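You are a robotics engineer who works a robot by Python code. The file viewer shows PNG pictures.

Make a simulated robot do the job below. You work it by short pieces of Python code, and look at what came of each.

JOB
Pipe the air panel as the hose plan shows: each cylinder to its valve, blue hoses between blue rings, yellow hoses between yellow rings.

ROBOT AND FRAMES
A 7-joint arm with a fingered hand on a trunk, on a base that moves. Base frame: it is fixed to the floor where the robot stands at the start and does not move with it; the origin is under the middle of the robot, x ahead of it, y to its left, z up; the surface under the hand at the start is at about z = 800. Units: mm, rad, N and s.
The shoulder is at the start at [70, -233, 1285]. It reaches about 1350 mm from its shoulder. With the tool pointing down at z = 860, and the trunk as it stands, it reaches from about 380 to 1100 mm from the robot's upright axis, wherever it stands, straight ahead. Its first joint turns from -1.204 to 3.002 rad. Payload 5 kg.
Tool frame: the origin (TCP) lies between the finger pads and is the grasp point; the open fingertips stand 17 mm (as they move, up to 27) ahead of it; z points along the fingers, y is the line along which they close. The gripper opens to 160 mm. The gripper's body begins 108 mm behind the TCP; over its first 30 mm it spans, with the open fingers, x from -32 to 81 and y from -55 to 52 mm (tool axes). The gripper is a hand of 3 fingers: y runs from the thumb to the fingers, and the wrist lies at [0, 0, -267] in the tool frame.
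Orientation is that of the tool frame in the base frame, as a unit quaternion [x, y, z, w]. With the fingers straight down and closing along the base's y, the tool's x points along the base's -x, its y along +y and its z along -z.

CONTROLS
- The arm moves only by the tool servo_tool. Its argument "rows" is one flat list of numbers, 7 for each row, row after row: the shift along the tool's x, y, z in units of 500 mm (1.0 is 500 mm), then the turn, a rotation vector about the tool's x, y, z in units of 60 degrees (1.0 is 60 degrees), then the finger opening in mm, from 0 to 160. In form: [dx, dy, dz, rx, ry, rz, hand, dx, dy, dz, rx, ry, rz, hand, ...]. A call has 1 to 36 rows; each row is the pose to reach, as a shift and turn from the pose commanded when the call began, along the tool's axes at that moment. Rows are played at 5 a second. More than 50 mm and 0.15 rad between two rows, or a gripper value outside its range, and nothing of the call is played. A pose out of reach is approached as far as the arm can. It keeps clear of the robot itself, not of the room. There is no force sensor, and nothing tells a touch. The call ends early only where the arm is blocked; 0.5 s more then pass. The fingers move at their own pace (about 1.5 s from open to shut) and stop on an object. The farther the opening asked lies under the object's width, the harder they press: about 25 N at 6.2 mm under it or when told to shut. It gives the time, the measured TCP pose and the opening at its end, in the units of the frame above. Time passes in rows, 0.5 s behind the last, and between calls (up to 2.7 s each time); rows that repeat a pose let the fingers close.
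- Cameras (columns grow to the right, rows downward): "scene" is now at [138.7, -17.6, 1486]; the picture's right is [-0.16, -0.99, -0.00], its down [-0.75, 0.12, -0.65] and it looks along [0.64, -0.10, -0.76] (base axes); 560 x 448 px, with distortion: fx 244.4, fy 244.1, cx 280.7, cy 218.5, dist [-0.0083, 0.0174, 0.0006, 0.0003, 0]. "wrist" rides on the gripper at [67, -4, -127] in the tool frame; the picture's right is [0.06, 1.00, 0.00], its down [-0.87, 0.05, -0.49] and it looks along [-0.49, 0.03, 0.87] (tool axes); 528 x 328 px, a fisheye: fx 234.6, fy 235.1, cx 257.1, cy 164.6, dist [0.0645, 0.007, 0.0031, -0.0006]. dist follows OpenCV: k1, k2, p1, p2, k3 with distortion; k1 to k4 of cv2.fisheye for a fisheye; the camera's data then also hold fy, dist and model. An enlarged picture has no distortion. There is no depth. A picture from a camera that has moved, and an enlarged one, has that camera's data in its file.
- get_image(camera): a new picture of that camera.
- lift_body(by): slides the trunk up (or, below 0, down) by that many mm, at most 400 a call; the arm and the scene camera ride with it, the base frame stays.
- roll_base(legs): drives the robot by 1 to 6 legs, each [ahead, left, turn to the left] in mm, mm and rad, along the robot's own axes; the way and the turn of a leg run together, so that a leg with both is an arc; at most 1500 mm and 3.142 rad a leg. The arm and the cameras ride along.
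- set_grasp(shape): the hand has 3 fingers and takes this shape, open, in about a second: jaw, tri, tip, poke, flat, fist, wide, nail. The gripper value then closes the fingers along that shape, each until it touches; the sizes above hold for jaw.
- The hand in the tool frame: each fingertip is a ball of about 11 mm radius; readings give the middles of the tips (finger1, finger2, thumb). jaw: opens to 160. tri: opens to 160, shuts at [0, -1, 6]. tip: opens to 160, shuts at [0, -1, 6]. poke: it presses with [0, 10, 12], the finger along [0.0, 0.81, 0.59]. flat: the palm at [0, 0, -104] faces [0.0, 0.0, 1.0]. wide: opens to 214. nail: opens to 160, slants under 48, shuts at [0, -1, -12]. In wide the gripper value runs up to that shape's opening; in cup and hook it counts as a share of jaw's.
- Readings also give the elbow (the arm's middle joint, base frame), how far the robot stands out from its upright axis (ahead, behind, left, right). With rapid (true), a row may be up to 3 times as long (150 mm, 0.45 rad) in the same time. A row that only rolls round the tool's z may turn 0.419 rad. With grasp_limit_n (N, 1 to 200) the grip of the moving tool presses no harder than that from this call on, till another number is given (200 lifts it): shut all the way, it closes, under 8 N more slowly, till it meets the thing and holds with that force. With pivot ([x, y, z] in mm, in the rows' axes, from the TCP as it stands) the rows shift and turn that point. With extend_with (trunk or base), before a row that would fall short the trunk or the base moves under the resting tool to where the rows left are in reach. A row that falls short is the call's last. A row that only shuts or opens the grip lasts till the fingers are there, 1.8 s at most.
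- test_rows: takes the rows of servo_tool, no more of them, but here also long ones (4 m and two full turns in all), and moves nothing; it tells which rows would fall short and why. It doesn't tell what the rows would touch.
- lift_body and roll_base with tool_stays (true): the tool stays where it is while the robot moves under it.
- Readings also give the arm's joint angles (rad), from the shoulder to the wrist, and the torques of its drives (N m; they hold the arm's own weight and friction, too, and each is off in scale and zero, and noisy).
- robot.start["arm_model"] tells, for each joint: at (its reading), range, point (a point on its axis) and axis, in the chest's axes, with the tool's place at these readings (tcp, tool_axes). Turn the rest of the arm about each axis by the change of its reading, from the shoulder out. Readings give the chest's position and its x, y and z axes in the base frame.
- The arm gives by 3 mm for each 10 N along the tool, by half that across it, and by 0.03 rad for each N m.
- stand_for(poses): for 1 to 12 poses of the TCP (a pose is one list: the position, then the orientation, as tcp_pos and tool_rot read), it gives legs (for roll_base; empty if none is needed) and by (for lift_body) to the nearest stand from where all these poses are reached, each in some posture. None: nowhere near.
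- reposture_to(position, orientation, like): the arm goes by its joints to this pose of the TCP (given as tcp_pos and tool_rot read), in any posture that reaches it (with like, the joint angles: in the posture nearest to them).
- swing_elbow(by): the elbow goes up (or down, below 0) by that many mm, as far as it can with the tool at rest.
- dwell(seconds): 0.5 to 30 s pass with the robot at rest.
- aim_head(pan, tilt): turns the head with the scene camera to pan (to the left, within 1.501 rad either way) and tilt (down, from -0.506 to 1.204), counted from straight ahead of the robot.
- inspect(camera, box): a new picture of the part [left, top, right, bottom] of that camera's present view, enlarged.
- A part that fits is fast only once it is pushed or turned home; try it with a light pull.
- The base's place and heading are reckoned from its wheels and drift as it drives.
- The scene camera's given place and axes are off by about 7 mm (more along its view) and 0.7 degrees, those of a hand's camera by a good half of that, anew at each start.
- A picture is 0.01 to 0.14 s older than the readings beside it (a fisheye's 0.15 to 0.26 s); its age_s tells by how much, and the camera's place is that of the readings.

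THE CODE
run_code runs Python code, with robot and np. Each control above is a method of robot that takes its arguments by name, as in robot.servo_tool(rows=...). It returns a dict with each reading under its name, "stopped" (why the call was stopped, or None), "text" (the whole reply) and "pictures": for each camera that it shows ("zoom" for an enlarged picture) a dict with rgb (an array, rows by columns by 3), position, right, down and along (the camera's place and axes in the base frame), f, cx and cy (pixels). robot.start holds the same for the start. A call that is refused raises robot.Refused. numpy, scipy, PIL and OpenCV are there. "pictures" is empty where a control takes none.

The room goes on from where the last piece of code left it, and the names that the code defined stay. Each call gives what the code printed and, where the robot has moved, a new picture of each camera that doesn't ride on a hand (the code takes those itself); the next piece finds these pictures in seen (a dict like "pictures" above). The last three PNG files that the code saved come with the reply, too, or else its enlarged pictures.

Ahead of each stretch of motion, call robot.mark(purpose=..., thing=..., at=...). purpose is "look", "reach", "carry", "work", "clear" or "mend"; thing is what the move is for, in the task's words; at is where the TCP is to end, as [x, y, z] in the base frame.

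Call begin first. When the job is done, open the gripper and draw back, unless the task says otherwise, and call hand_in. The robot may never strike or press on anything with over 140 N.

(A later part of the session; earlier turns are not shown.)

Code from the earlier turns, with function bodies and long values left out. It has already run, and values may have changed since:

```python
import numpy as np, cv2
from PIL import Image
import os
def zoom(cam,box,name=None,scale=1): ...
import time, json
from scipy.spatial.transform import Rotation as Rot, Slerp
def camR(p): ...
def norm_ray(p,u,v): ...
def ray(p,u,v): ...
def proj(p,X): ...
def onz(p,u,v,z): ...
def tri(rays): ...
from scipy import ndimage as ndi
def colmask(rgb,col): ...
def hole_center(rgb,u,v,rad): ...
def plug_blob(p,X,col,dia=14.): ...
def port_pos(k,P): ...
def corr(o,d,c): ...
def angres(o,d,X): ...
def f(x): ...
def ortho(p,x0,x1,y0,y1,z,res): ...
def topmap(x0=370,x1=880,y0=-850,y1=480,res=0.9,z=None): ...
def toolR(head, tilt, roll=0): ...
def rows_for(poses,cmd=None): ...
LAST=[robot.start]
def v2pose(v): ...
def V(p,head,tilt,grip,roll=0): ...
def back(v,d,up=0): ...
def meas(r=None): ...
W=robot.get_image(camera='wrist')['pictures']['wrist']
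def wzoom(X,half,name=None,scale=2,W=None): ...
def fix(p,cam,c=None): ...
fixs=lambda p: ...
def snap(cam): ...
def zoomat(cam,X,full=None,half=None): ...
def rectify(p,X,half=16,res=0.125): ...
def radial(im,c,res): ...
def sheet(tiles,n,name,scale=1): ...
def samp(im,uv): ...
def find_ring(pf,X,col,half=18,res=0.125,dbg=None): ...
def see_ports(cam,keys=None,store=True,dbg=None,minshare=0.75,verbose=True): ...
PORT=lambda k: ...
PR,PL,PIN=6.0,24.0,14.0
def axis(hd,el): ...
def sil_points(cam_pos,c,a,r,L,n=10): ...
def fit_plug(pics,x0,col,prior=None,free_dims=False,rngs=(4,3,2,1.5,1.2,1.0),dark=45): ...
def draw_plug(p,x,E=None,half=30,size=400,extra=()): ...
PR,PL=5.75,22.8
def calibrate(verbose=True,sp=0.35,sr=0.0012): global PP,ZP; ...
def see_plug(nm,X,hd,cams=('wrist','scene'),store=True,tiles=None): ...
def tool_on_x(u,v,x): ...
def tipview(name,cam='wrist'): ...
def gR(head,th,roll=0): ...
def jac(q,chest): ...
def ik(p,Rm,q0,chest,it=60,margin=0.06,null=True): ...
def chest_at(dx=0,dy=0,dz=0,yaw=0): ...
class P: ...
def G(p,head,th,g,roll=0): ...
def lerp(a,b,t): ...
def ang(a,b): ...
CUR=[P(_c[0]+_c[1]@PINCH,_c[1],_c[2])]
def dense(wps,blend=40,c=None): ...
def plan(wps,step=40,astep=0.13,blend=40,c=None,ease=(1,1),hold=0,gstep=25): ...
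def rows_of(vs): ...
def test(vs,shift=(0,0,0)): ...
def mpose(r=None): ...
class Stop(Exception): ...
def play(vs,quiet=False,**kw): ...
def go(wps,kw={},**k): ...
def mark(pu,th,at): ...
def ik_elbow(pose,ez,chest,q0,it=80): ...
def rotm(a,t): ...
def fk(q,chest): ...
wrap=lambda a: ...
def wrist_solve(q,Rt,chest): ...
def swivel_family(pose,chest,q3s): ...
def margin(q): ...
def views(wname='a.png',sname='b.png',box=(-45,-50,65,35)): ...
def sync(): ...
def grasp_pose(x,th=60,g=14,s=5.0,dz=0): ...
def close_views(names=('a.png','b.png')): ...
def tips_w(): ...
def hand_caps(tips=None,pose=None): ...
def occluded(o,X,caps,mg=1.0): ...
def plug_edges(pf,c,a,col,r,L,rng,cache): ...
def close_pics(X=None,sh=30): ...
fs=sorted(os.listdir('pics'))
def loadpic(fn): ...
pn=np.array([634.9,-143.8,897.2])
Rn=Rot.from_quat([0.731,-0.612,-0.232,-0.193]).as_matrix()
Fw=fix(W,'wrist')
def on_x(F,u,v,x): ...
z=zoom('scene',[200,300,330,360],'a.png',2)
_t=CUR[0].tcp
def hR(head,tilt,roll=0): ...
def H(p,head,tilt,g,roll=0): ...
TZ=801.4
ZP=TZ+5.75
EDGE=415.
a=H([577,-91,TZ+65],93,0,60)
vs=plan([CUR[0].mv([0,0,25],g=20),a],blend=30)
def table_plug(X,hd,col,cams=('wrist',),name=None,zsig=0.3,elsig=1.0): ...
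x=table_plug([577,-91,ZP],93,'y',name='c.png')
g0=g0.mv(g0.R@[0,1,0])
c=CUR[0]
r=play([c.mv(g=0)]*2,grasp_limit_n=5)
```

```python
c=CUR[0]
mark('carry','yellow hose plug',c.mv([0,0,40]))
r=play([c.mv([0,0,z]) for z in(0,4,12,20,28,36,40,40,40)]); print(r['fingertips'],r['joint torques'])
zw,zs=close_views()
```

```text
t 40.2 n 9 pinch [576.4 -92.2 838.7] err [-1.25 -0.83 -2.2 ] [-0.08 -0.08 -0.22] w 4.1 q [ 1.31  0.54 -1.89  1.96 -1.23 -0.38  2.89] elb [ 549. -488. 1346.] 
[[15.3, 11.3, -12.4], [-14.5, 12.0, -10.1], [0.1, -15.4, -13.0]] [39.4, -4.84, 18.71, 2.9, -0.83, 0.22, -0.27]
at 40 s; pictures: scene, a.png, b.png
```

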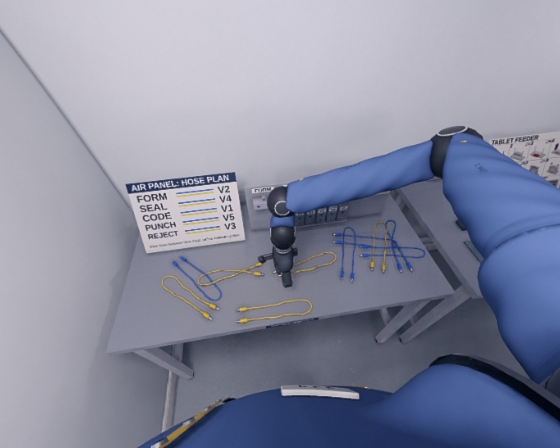

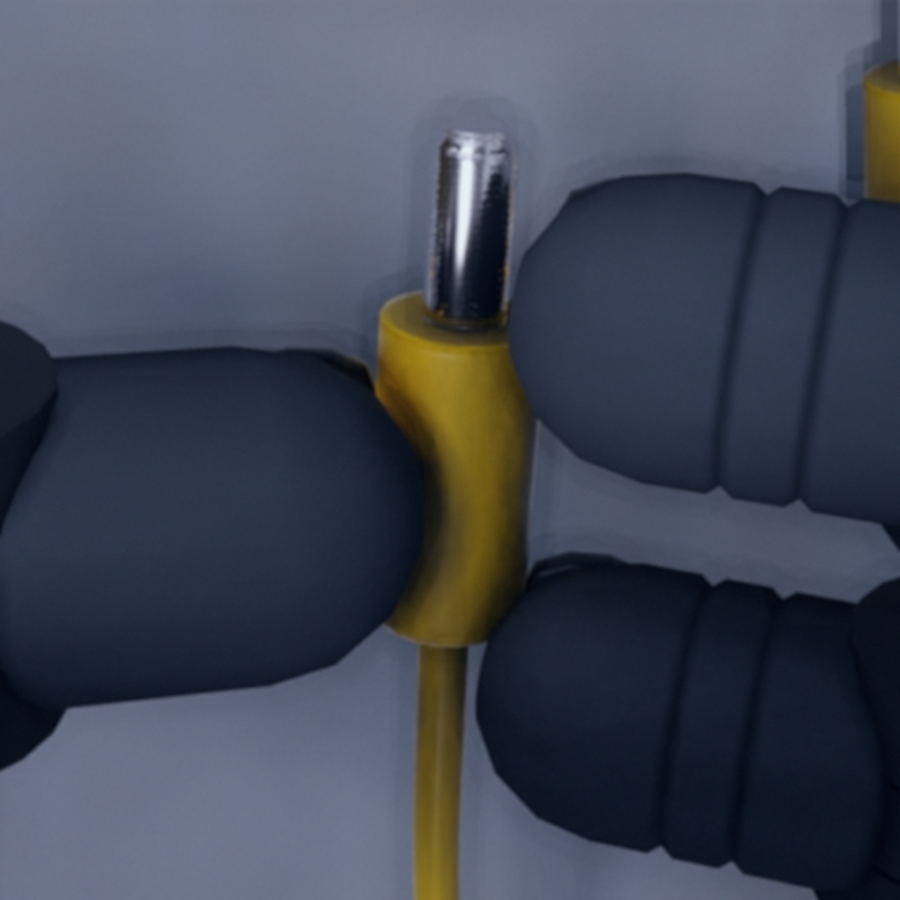

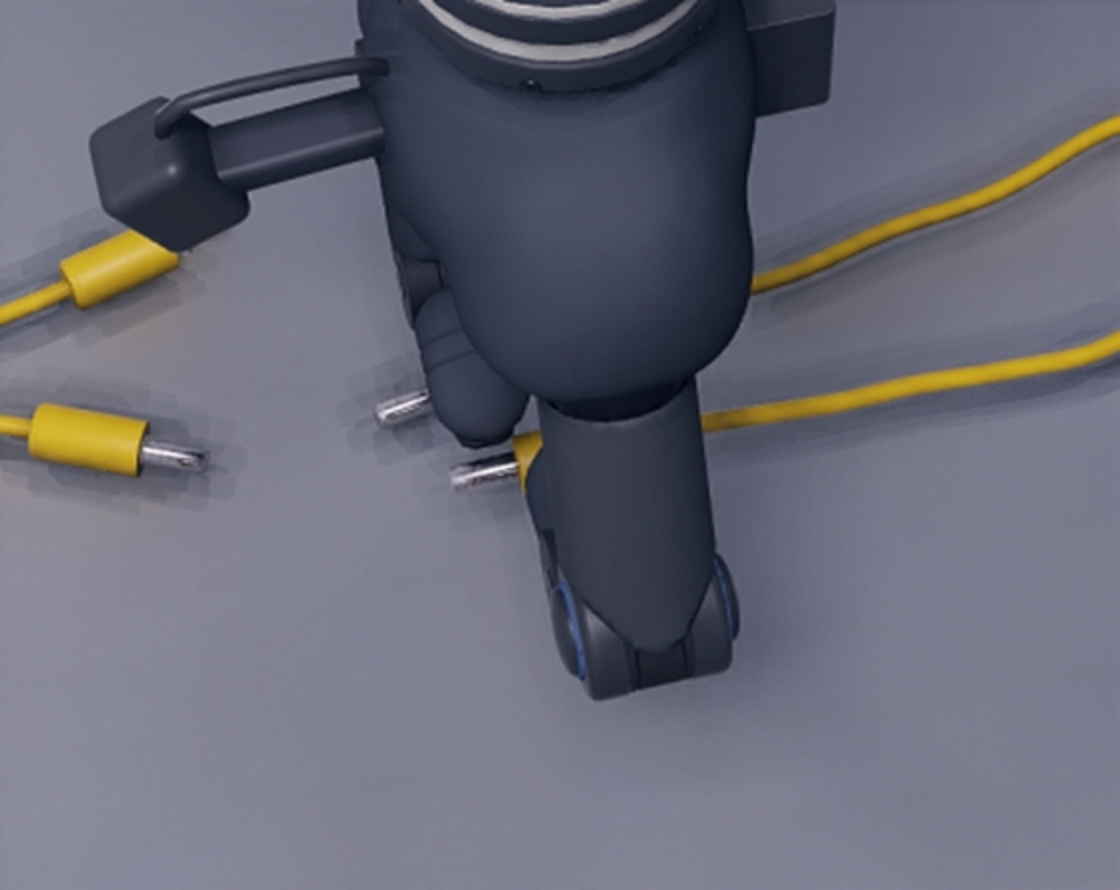

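```python
e1=H([358,-250,TZ-6],168,15,0)
wp=[H([520,-140,TZ+50],115,0,0),H([358,-248,TZ+35],165,5,0),e1]
vs=plan(wp,blend=50,step=35); print(test(vs))
mark('carry','yellow hose plug',e1)
r=play(vs); print(r['fingertips'])
views()
```

```text
every row is in reach
t 43.2 n 13 pinch [ 355.3 -250.3  792.8] err [-2.7 -0.3 -2.6] [-0.09  0.03 -0.14] w 3.6 q [ 1.24  0.87 -2.09  2.19 -1.06 -0.35  1.43] elb [ 430. -639. 1337.] 
[[15.1, 12.0, -13.0], [-15.3, 10.5, -11.7], [0.1, -15.4, -13.0]]
at 44 s; pictures: scene, a.png, b.png
```

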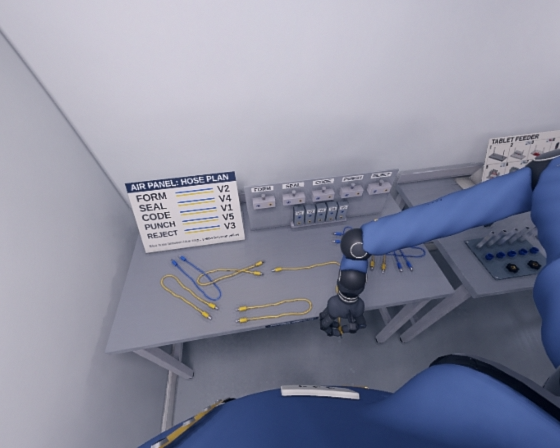

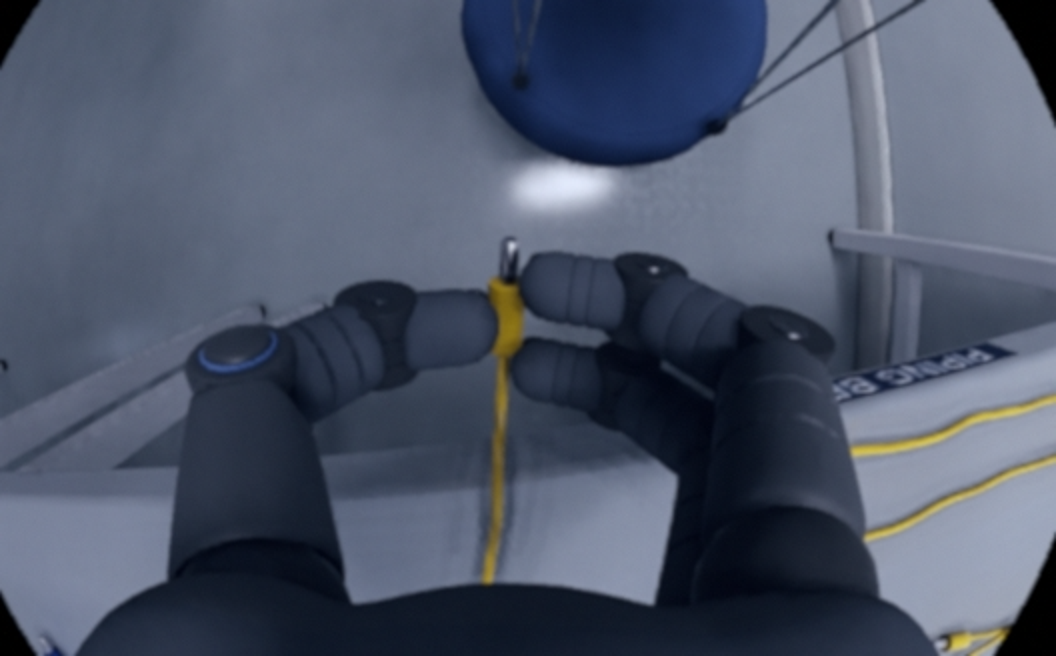

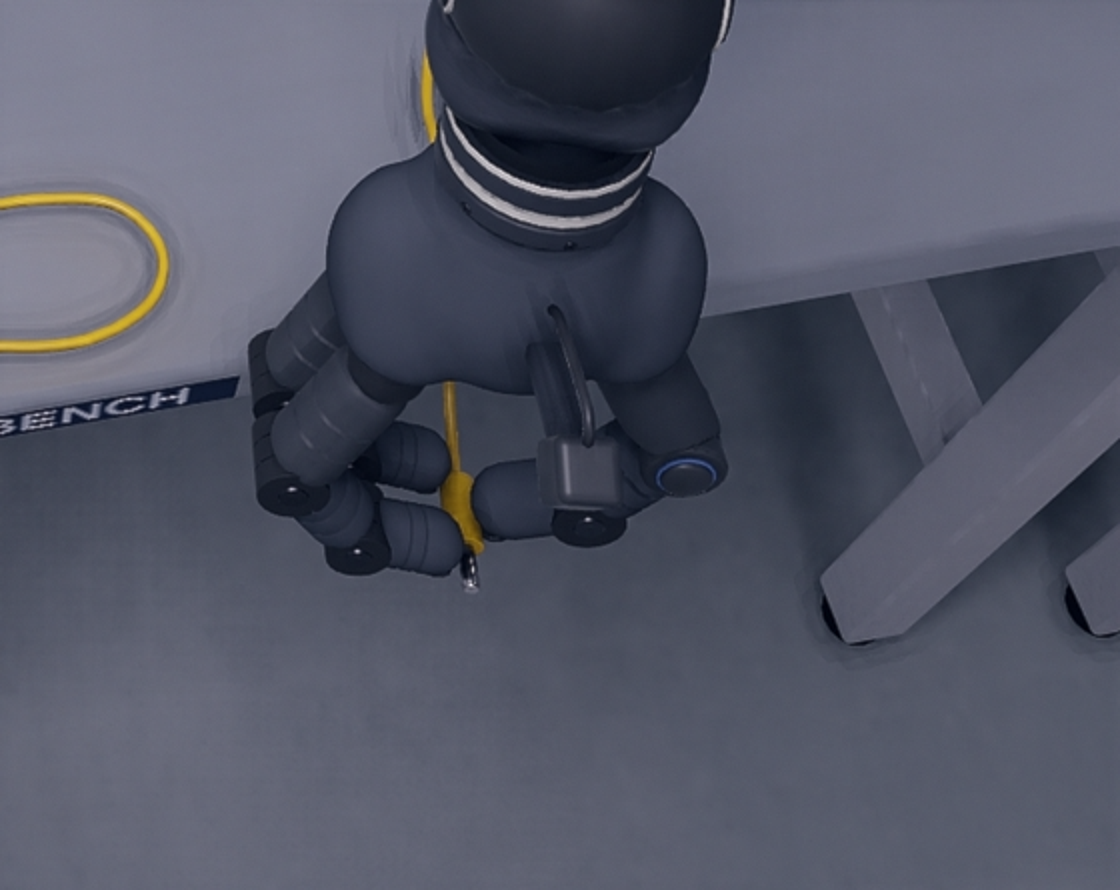

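```python
r=robot.set_grasp(shape='jaw'); LAST[0]=r; CUR[0].g=160; print(r['t'],r['gripper_width'])
r=go([H([352,-250,TZ+15],170,25,50)],kw=dict(grasp_limit_n=25),hold=2,gstep=30); print(r['fingertips'])
views()
```

```text
45.5 156.8
t 47.7 n 8 pinch [ 350.9 -249.8  814.7] err [-1.1  0.2 -1.7] [-0.    0.06 -0.11] w 57.9 q [ 1.27  0.86 -2.07  2.13 -1.11 -0.12  1.37] elb [ 441. -637. 1351.] 
[[14.7, 35.9, 6.0], [-15.1, 36.3, 6.8], [0.5, -43.8, 5.0]]
at 48 s; pictures: scene, a.png, b.png
```

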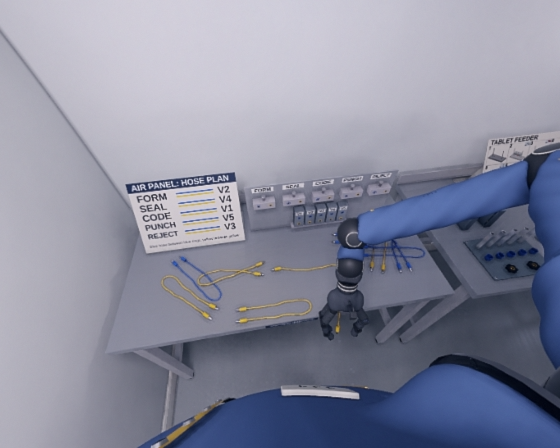

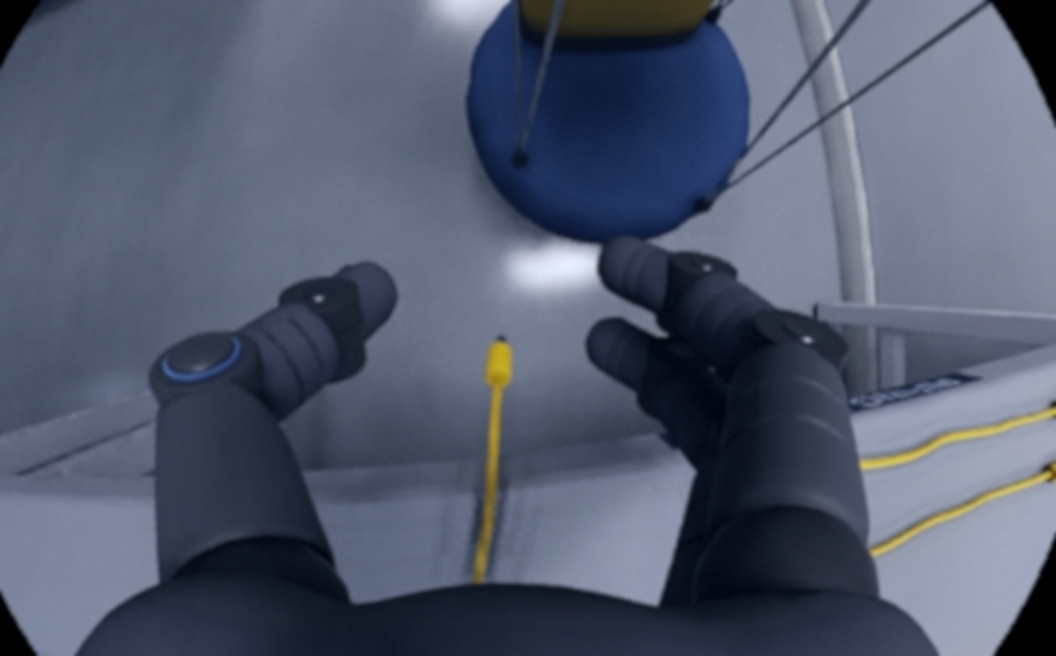

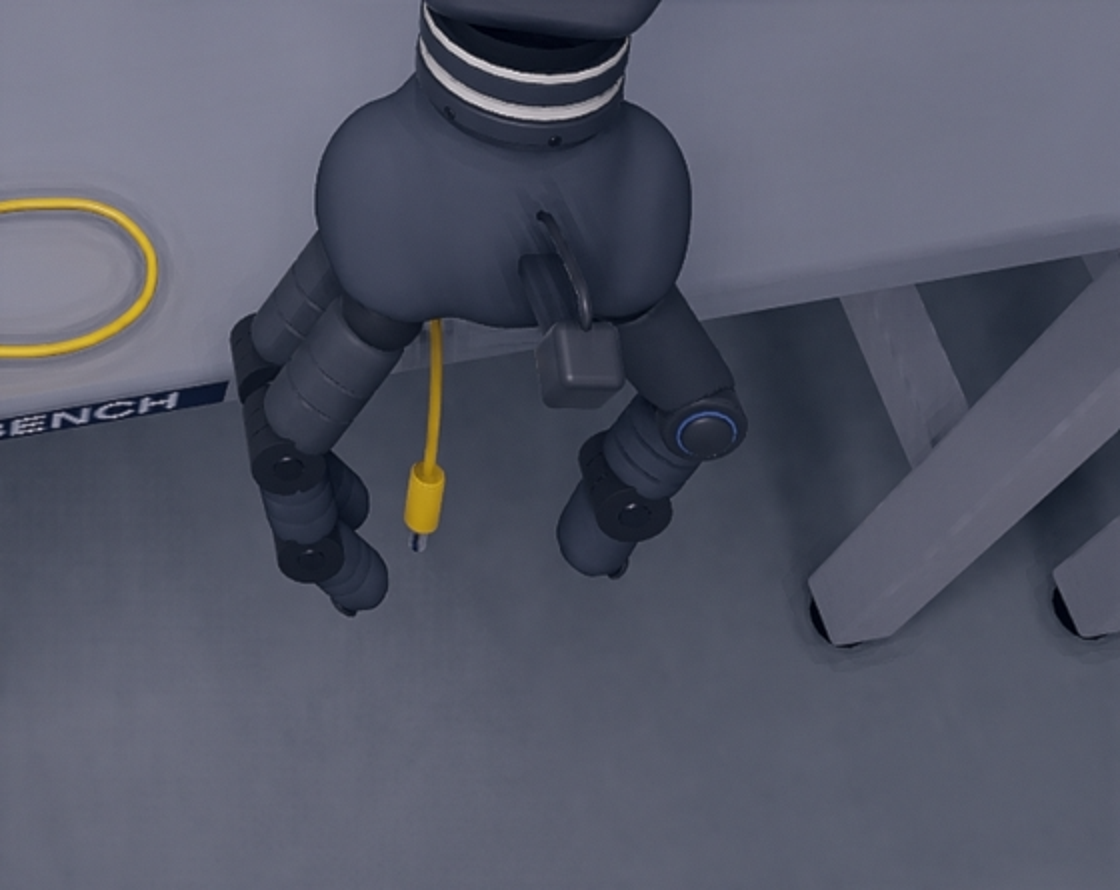

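```python
def hang_plug(X,hd,el,col,name='c.png',cams=('wrist','scene')):
    pics=[]
    for cam in cams:
        z=zoomat(cam,X,half=42 if cam=='wrist' else 30); zf=fix(z,cam); zf['caps']=hand_caps(); pics.append(zf)
    rays=[ray(p,*plug_blob(p,np.array(X,float),col,11.5)[0]) for p in pics]
    X1,e=tri(rays) if len(rays)>1 else (rays[0][0]+rays[0][1]*np.linalg.norm(X-rays[0][0]),0)
    best=None
    for e0 in(el,el-20,el+20):
        x,inf=fit_plug(pics,[*X1,hd,e0],col,dark=20)
        sc=inf['rms']-0.02*sum(inf['n'])
        if best is None or sc<best[0]: best=(sc,x,inf)
    _,x,inf=best
    print('tri',X1,np.round(e,1),'plug',x,inf['n'],round(inf['rms'],2),'sd',inf['sd'])
    if name: sheet([draw_plug(p,x,E,size=500) for p,E in zip(pics,inf['E'])],len(pics),name)
    return x,pics
x,pics=hang_plug([362,-245,780],168,-30,'y')
for p in pics: print(fit_plug([p],x,'y',dark=20,rngs=(1.5,1,1))[0])
```

```text
tri [ 377.95 -255.77  751.66] [0.2 0.2] plug [ 377.5  -255.6   752.05  167.73  -68.28] [52, 52] 0.43 sd [0.04 0.02 0.2  0.33 0.22]
[ 377.56 -255.61  751.64  167.64  -68.26]
[ 373.   -251.27  769.38  169.55  -69.48]
at 48 s; pictures: c.png
```

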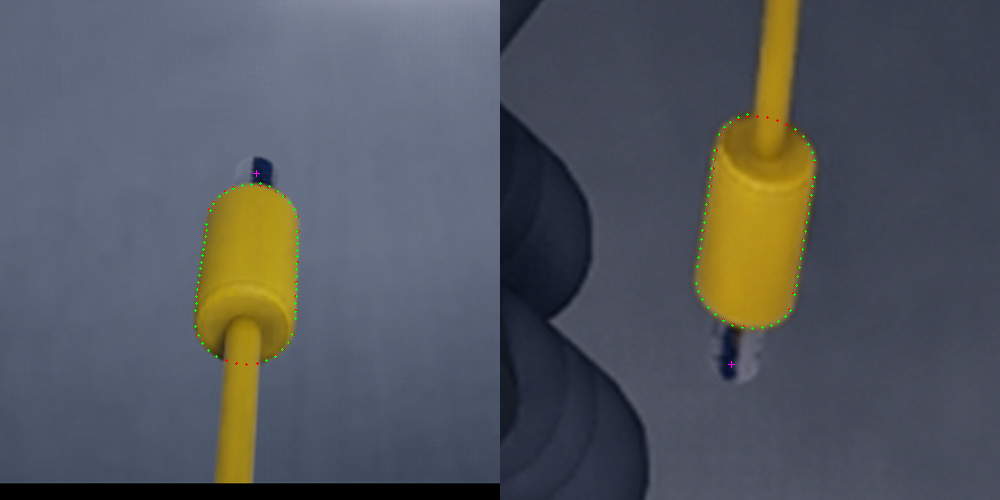

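```python
def vgrip(x,alpha=15,s=-5.9,g=16,xdir=(-1,0,0),y=2.5):
    a=axis(*x[3:5]); xd=np.array(xdir,float); e=xd-a*(xd@a); e/=np.linalg.norm(e); t=np.radians(alpha)
    z=a*np.cos(t)-e*np.sin(t); xx=a*np.sin(t)+e*np.cos(t); Rm=np.c_[xx,np.cross(z,xx),z]
    return P(x[:3]+a*s-Rm@[0,y,5.8],Rm,g)
def edge_clear(po,w=16):
    tips=[[15,10.4+w/2,6.2],[-15,10.4+w/2,6.2],[0,-12-w/2,5.3]]; best=1e9
    for a,b,r in hand_caps(tips,(po.tcp,po.R)):
        for t in np.linspace(0,1,7):
            q=a+(b-a)*t; d=np.hypot(max(0,EDGE-q[0]),max(0,q[2]-802.5,770-q[2])); best=min(best,d-r)
    return best
gv=vgrip(x); print(gv.p,gv.R[:,2],edge_clear(gv))
sync()
vs=plan([gv.mv(back=35,g=22),gv],step=16,astep=0.1,blend=15,hold=2,gstep=10); print(test(vs),[round(edge_clear(v,v.g)) for v in vs])
mark('reach','yellow hose plug',gv)
r=play(vs); print(r['fingertips'])
def in_hand(x):
    p,Rm=meas(); c=Rm.T@(x[:3]-p); a=Rm.T@axis(*x[3:5])
    print('in hand: centre',c,'alpha %.1f yaw %.1f'%(np.degrees(np.arctan2(a[0],a[2])),np.degrees(np.arcsin(a[1]))),'tip',c+a*(PL/2+PIN)); return c,a
zz=close_pics(x[:3]); x1,inf=fit_plug(zz[:1],x,'y',dark=15); print(x1,inf['n'],inf['rms']); in_hand(x1)
zw,zs=close_views()
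```

```text
[ 380.26 -259.04  763.07] [-0.11  0.08 -0.99] 0.7548610772887354
every row is in reach [20, 16, 10, 5, -2, 0, 1, 1, 1, 1]
t 49.9 n 10 pinch [ 379.1 -258.4  762.5] err [-1.16  0.64 -0.57] [ 0.1  -0.01  0.19] w 16.1 q [ 1.2   0.92 -2.12  2.16 -0.9  -0.5   1.07] elb [ 407. -657. 1336.] 
[[14.5, 18.5, 7.4], [-15.7, 18.8, 7.5], [0.1, -21.4, 4.9]]
[ 377.87 -257.04  746.18  170.    -65.57] [51] 0.6874796785554205
in hand: centre [-0.55 -0.05 16.42] alpha 17.8 yaw -0.3 tip [ 7.23 -0.19 40.59]
at 50 s; pictures: scene, a.png, b.png
```

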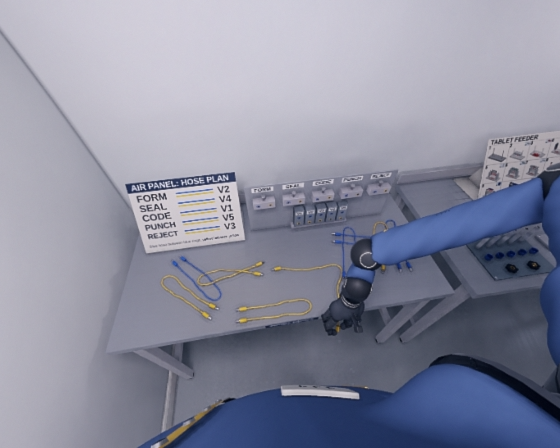

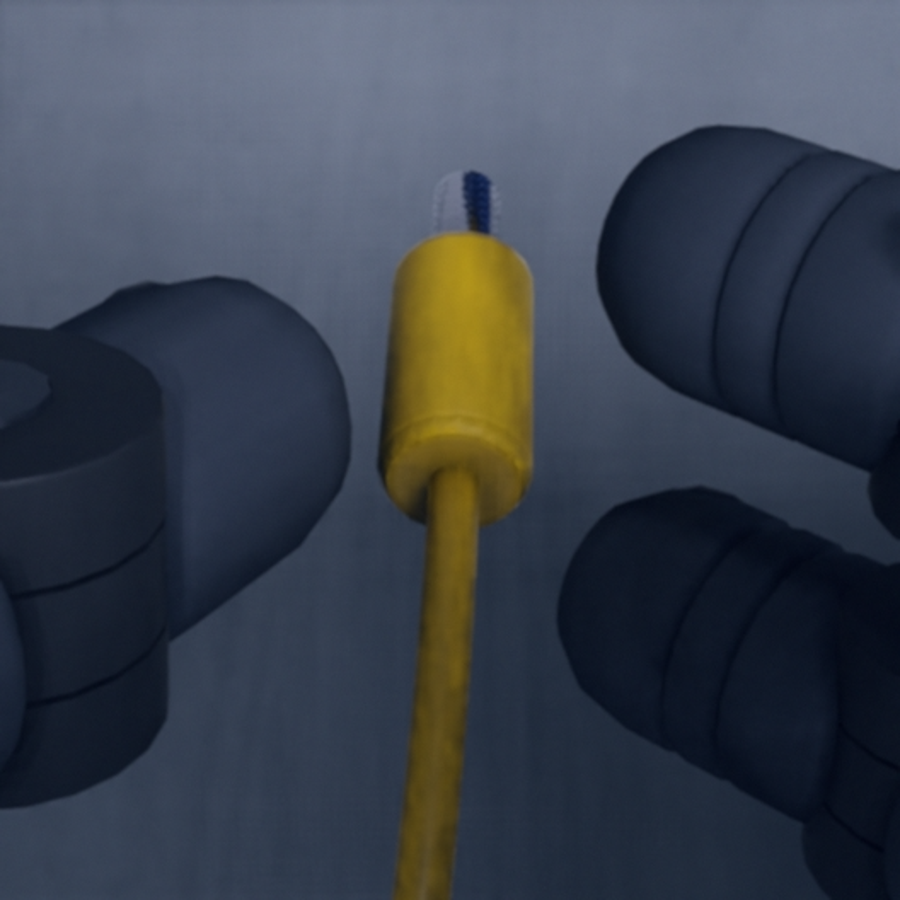

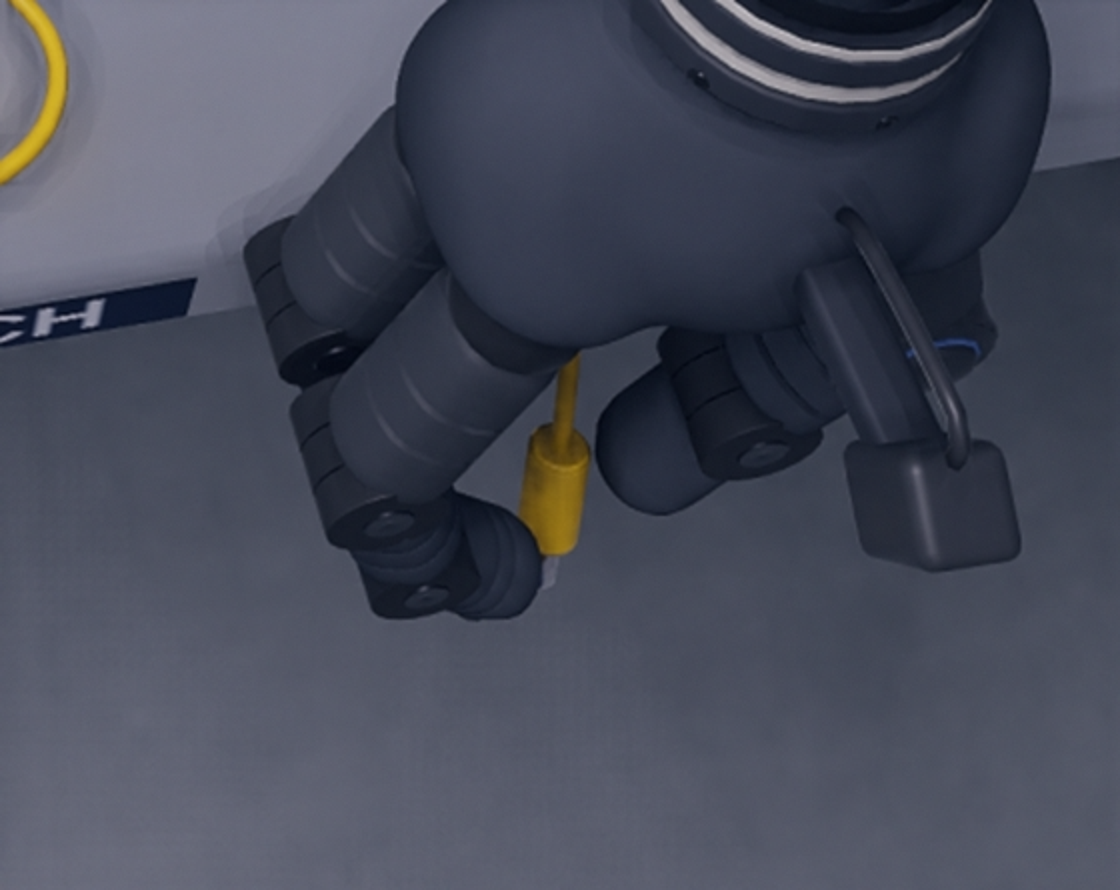

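```python
zz=close_pics(x[:3],sh=25)
x2,inf=fit_plug(zz,x,'y',dark=15); print(x2,inf['n'],inf['rms'],inf['sd']); in_hand(x2)
x3,inf3=fit_plug(zz,x2,'y',dark=15,free_dims=True,rngs=(1.5,1,1)); print(x3,inf3['n'],inf3['rms'],inf3['sd']); in_hand(x3)
sheet([draw_plug(p,x2,E,size=600,half=24) for p,E in zip(zz,inf['E'])],2,'c.png')
ztw=tipview('a.png'); zts=tipview('b.png','scene')
```

```text
[ 378.28 -256.92  745.06  169.89  -64.75] [52, 28] 0.883261072281891 [0.05 0.02 0.13 0.36 0.33]
in hand: centre [-1.08 -0.02 17.49] alpha 18.6 yaw -0.1 tip [ 7.04 -0.07 41.56]
[ 378.36 -256.88  744.55  167.6   -69.02    5.8    24.3 ] [52, 29] 0.7076877659766946 [0.04 0.02 0.14 0.51 0.64 0.02 0.26]
in hand: centre [-1.21 -0.03 17.99] alpha 14.3 yaw -0.2 tip [ 5.04 -0.09 42.6 ]
at 50 s; pictures: c.png, a.png, b.png
```

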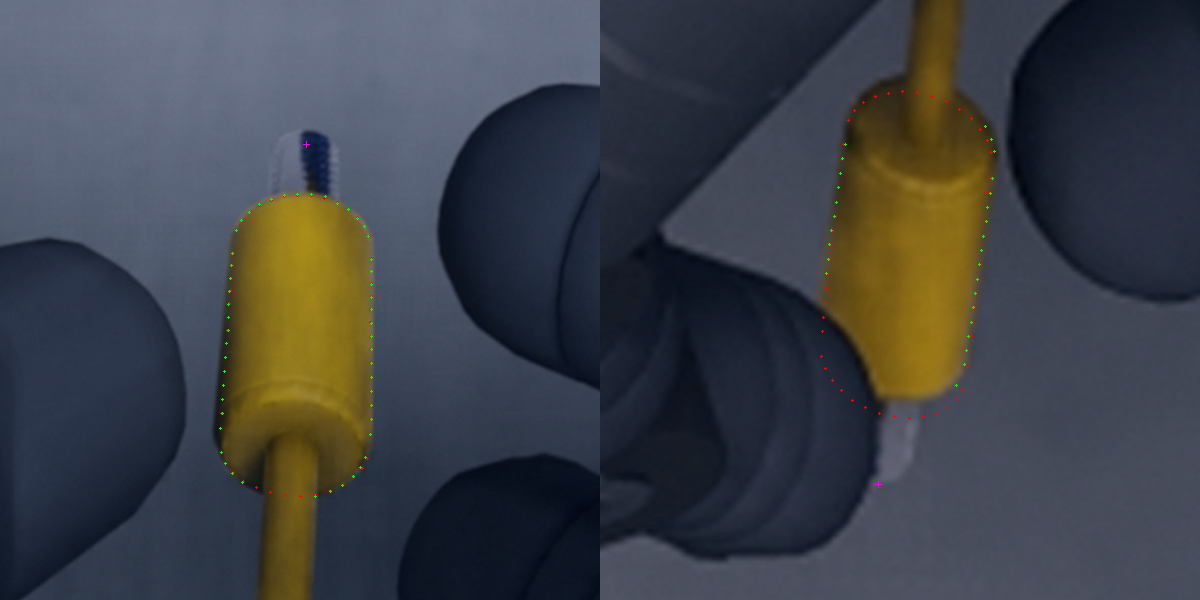

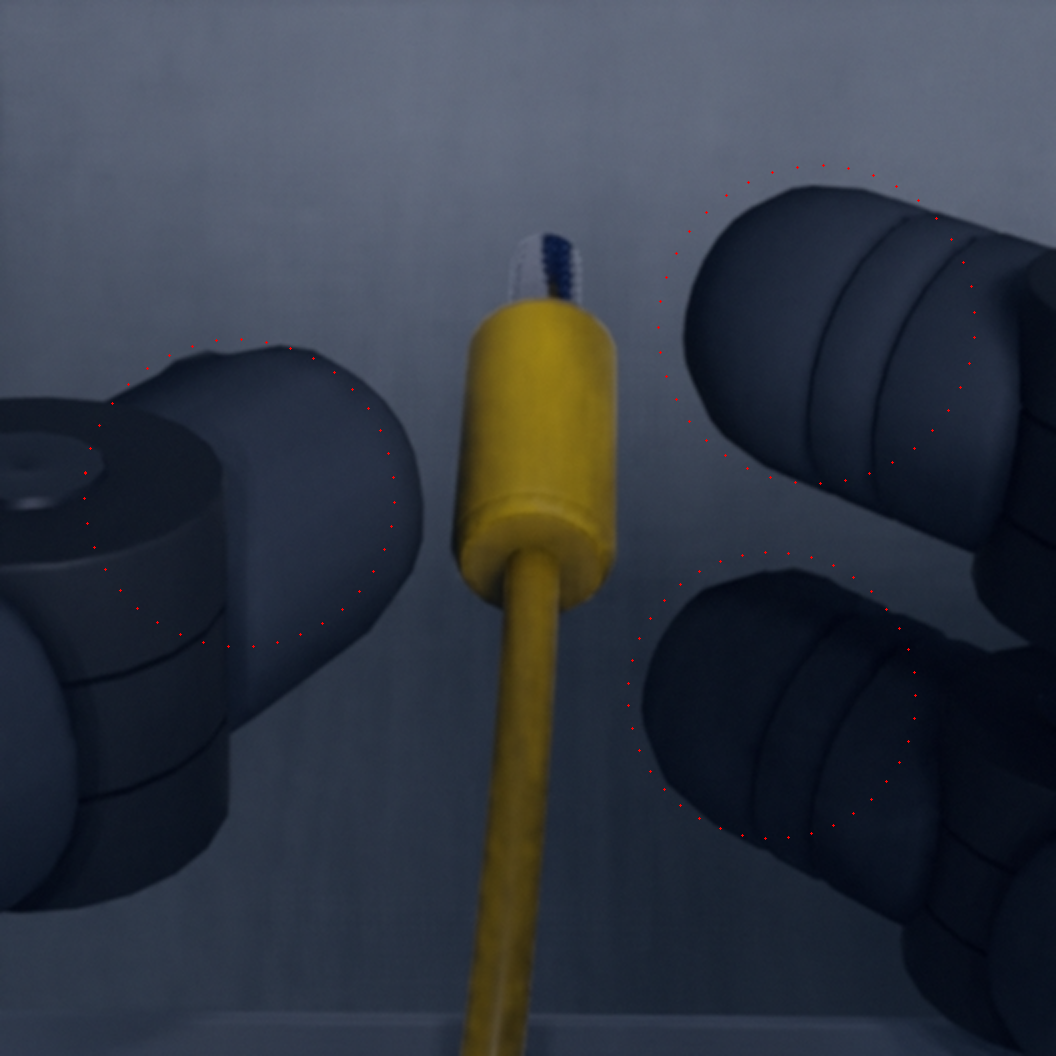

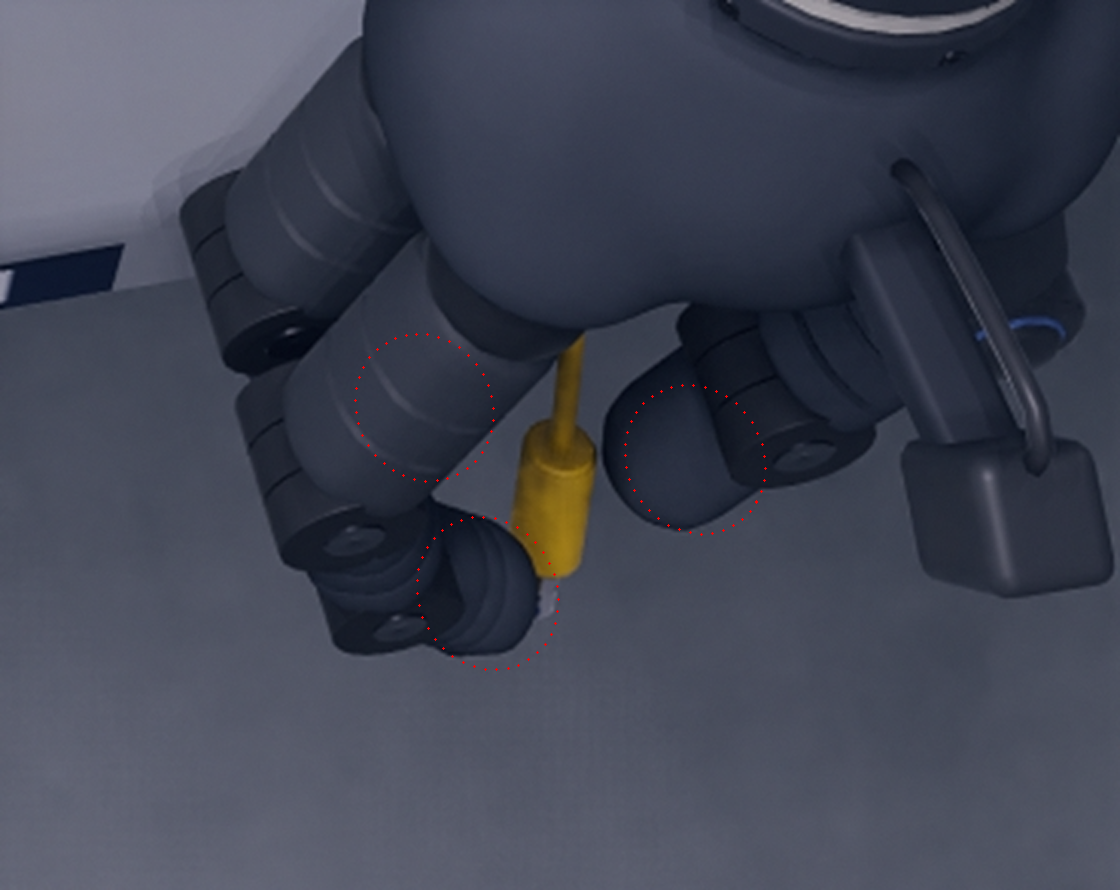

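```python
def plug_edges(pf,c,a,col,r,L,rng,cache):
    if 'cm' not in cache:
        A=pf['rgb'].astype(float); As=ndi.gaussian_filter(A,(0.8,0.8,0))
        cache['cm']=((As[...,0]+As[...,1])/2-As[...,2])*(1 if col=='y' else -1)/(As.mean(-1)+12); cache['A']=As
    cm,A=cache['cm'],cache['A']
    P3=sil_points(pf['position'],c,a,r,L); uv=proj(pf,P3); n=len(P3)//4; ctr=proj(pf,c)
    N=np.zeros_like(uv)
    for i in range(4):
        t=np.gradient(uv[i*n:(i+1)*n],axis=0); nn=np.c_[t[:,1],-t[:,0]]; nn/=np.linalg.norm(nn,axis=1)[:,None]+1e-9
        N[i*n:(i+1)*n]=nn*np.sign(((uv[i*n:(i+1)*n]-ctr)*nn).sum(1))[:,None]
    s=pf['f']/((c-pf['position'])@camR(pf)[:,2]); rp=max(4,rng*s); ds=np.linspace(-rp,rp,41)
    Q=uv[:,None]+N[:,None]*ds[None,:,None]; Pv=samp(cm,Q)
    hi=Pv[:,:5].mean(1); lo=Pv[:,-5:].mean(1); con=hi-lo
    ok=(con>0.28)&(lo<(0.12 if col=='y' else 0.7))&(hi>(0.15 if col=='y' else 0.6))
    Hh,Wd=cm.shape; ok&=(Q[:,:,0].min(1)>0)&(Q[:,:,1].min(1)>0)&(Q[:,:,0].max(1)<Wd-1)&(Q[:,:,1].max(1)<Hh-1)
    fr=np.clip(((Pv-lo[:,None])/np.maximum(con[:,None],1e-6)-0.2)/0.4,0,1); off=-rp+(fr.sum(1)-0.5)*(ds[1]-ds[0])
    if rng<=2:
        # refine: strongest change towards the outside colour near the colour edge
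        w=max(3.5,0.7*s); d2=np.linspace(-w,w,41); Q2=uv[:,None]+N[:,None]*(off[:,None]+d2[None,:])[...,None]; C=samp(A,Q2)
        gm=np.linalg.norm(np.gradient(C,axis=1),axis=2)*np.exp(-0.5*((d2-0.15*w)/(0.7*w))**2)
        for i in range(len(uv)):
            g=gm[i]; pk=[j for j in range(3,38) if g[j]>=g[j-1] and g[j]>=g[j+1] and g[j]>0.5*g.max()]
            if not pk: ok[i]=False; continue
            j=pk[-1]; lo_,hi_=max(0,j-7),min(41,j+8); ww=np.clip(g[lo_:hi_]-0.6*g[j],0,None); off[i]+=(ww*d2[lo_:hi_]).sum()/max(ww.sum(),1e-9)
    q=uv+N*off[:,None]
    if pf.get('caps'):
        dep=np.linalg.norm(P3-pf['position'],axis=1)
        Xq=np.array([pf['position']+ray(pf,*u)[1]*d for u,d in zip(q,dep)])
        ok&=~occluded(pf['position'],Xq,pf['caps'],0.6)
    return q,N,ok,s
for nm,pp in(('far',pics),('near',zz)):
    for sel in(pp[:1],pp):
        xx,inf=fit_plug(sel,x,'y'); print(nm,len(sel),xx,inf['n'],round(inf['rms'],2))
    x3,inf3=fit_plug(pp,xx,'y',free_dims=True,rngs=(2,1.5,1,1)); print('   free',x3,inf3['n'],round(inf3['rms'],2),inf3['sd'])
x4,inf4=fit_plug([pics[0],pics[1],zz[0],zz[1]],xx,'y',free_dims=True,rngs=(3,2,1.5,1,1)); print('all',x4,inf4['n'],inf4['rms'])
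sheet([draw_plug(p,xx,E,size=600,half=24) for p,E in zip(zz,inf['E'])],2,'c.png')
```

```text
far 1 [ 376.95 -255.53  755.48  167.54  -69.18] [53] 0.45
far 2 [ 377.46 -255.6   752.32  167.56  -67.43] [53, 53] 0.86
   free [ 377.5  -255.62  752.    167.78  -69.37    5.86   23.35] [53, 53] 0.64 [0.05 0.02 0.22 0.35 0.7  0.02 0.36]
near 1 [ 375.55 -257.85  752.94  165.64  -70.05] [53] 1.17
near 2 [ 378.32 -257.    745.11  168.94  -63.46] [52, 33] 2.52
   free [ 378.53 -256.95  744.2   165.6   -70.      6.06   24.34] [53, 34] 1.61 [0.05 0.02 0.15 0.64 0.73 0.02 0.31]
all [ 378.6  -256.98  744.59  166.64  -68.48    6.04   23.75] [16, 53, 53, 35] 2.7020093449007208
at 50 s; pictures: c.png
```

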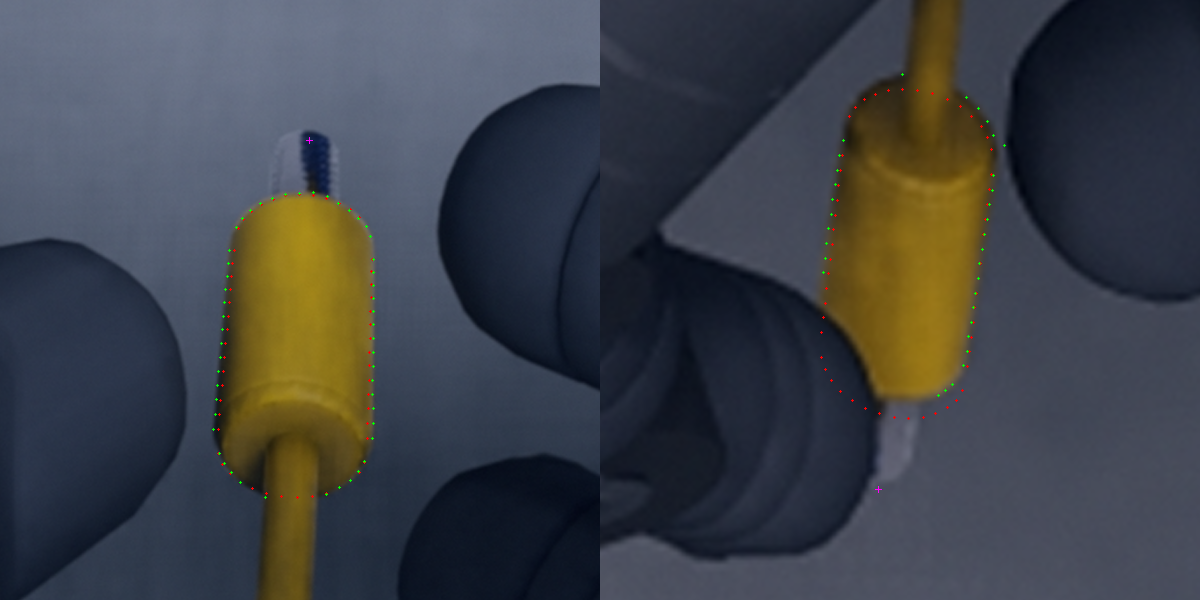

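```python
PR,PL=5.92,23.6
print(fit_plug(pics[:1],x,'y')[0])
x1,inf=fit_plug(zz[:1],x,'y'); print(x1,inf['n'],inf['rms']); c_,a_=in_hand(x1)
want=np.array([0,2.0,5.8])+a_*6.0
d=meas()[1]@(c_-want); print(d)
c=CUR[0].mv(d)
r=play([c.mv(g=12),c.mv(g=8),c.mv(g=0),c.mv(g=0),c.mv(g=0),c.mv(g=0)],grasp_limit_n=6); print(r['fingertips'])
zw,zs=close_views()
```

```text
[ 377.91 -255.68  749.23  167.53  -69.41]
[ 377.03 -257.39  748.46  165.38  -70.34] [53] 1.2163429795043452
in hand: centre [ 0.54 -0.2  14.22] alpha 12.8 yaw 0.3 tip [ 6.25 -0.08 39.37]
[ 0.52 -1.99 -2.82]
t 52.6 n 6 pinch [ 380.4 -259.2  758.9] err [-0.38  1.83 -1.35] [ 0.1  -0.01  0.19] w 0.8 q [ 1.19  0.92 -2.12  2.15 -0.9  -0.5   1.06] elb [ 404. -660. 1335.] 
[[15.4, 7.9, 4.4], [-14.9, 8.7, 4.9], [0.3, -9.7, 3.7]]
at 53 s; pictures: scene, a.png, b.png
```

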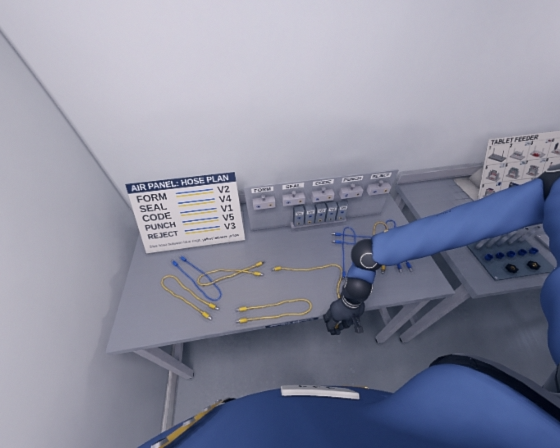

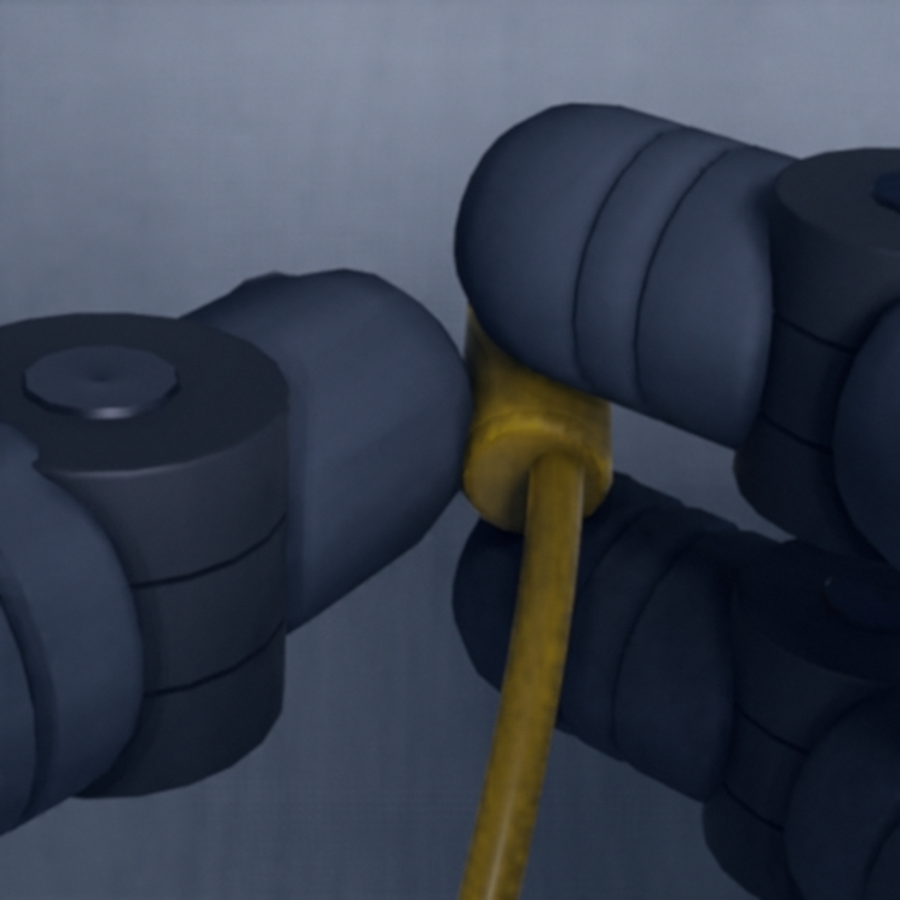

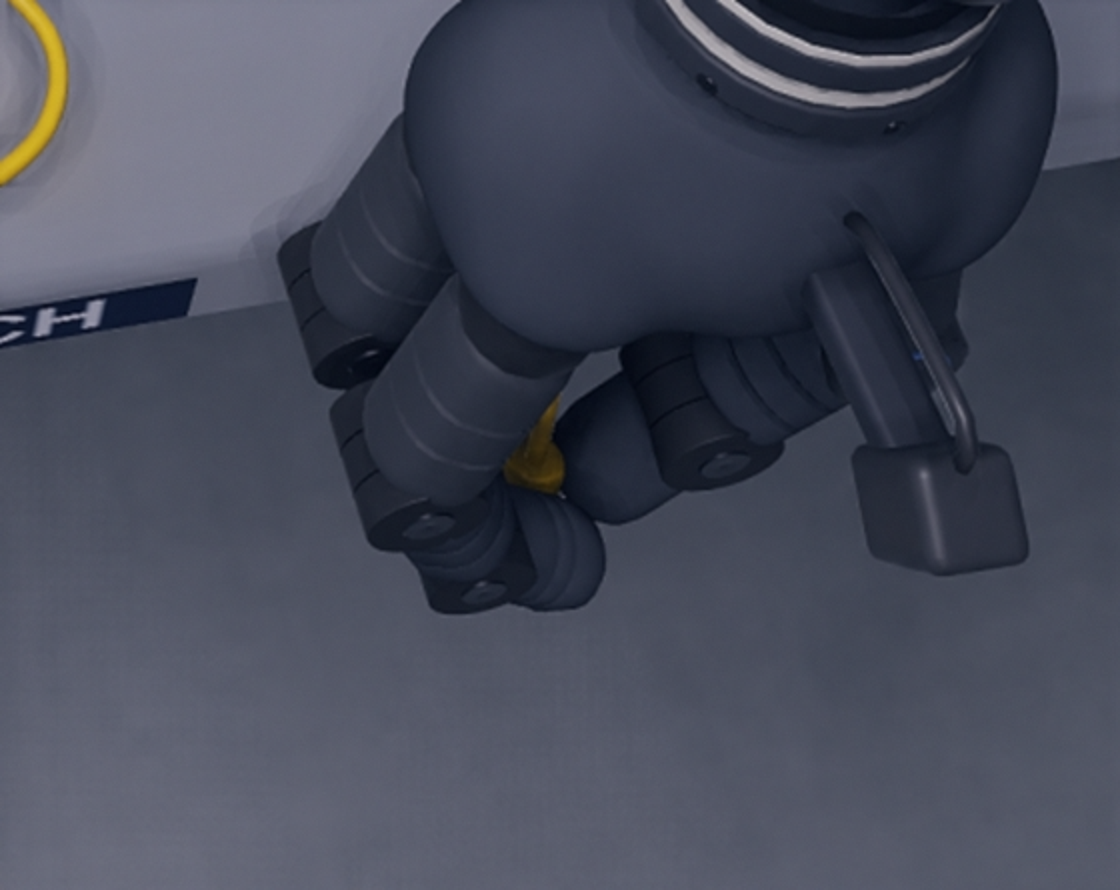

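```python
X=PORT('V2y'); print(X)
up=CUR[0].mv([0,0,75])
mid=H([480,-215,905],90,65,0)
fin=H(X+[-75,0,12],0,77,0)
vs=plan([up,H([420,-240,885],140,35,0),mid],blend=60); vs2=plan([H([620,-215,905],45,72,0),fin,fin.mv([50,0,-10])],c=mid,blend=60)
print(len(vs),len(vs2),test(vs+vs2))
mark('carry','yellow hose plug to V2 yellow',fin.mv([50,0,-10]))
r=play(vs+[vs[-1]]*2); print(r['fingertips'])
zw,zs=close_views()
```

```text
[ 805.86 -248.83  847.67]
18 16 every row is in reach
t 57.0 n 20 pinch [ 480.  -215.6  905.1] err [ 0.  -0.6  0.1] [-0.07 -0.34  0.07] w 0.1 q [ 0.96  1.26 -1.81  1.98 -0.25  0.51  2.15] elb [ 230. -757. 1359.] 
[[15.0, 6.7, 6.2], [-14.8, 6.4, 5.8], [0.8, -6.8, 3.9]]
at 57 s; pictures: scene, a.png, b.png
```

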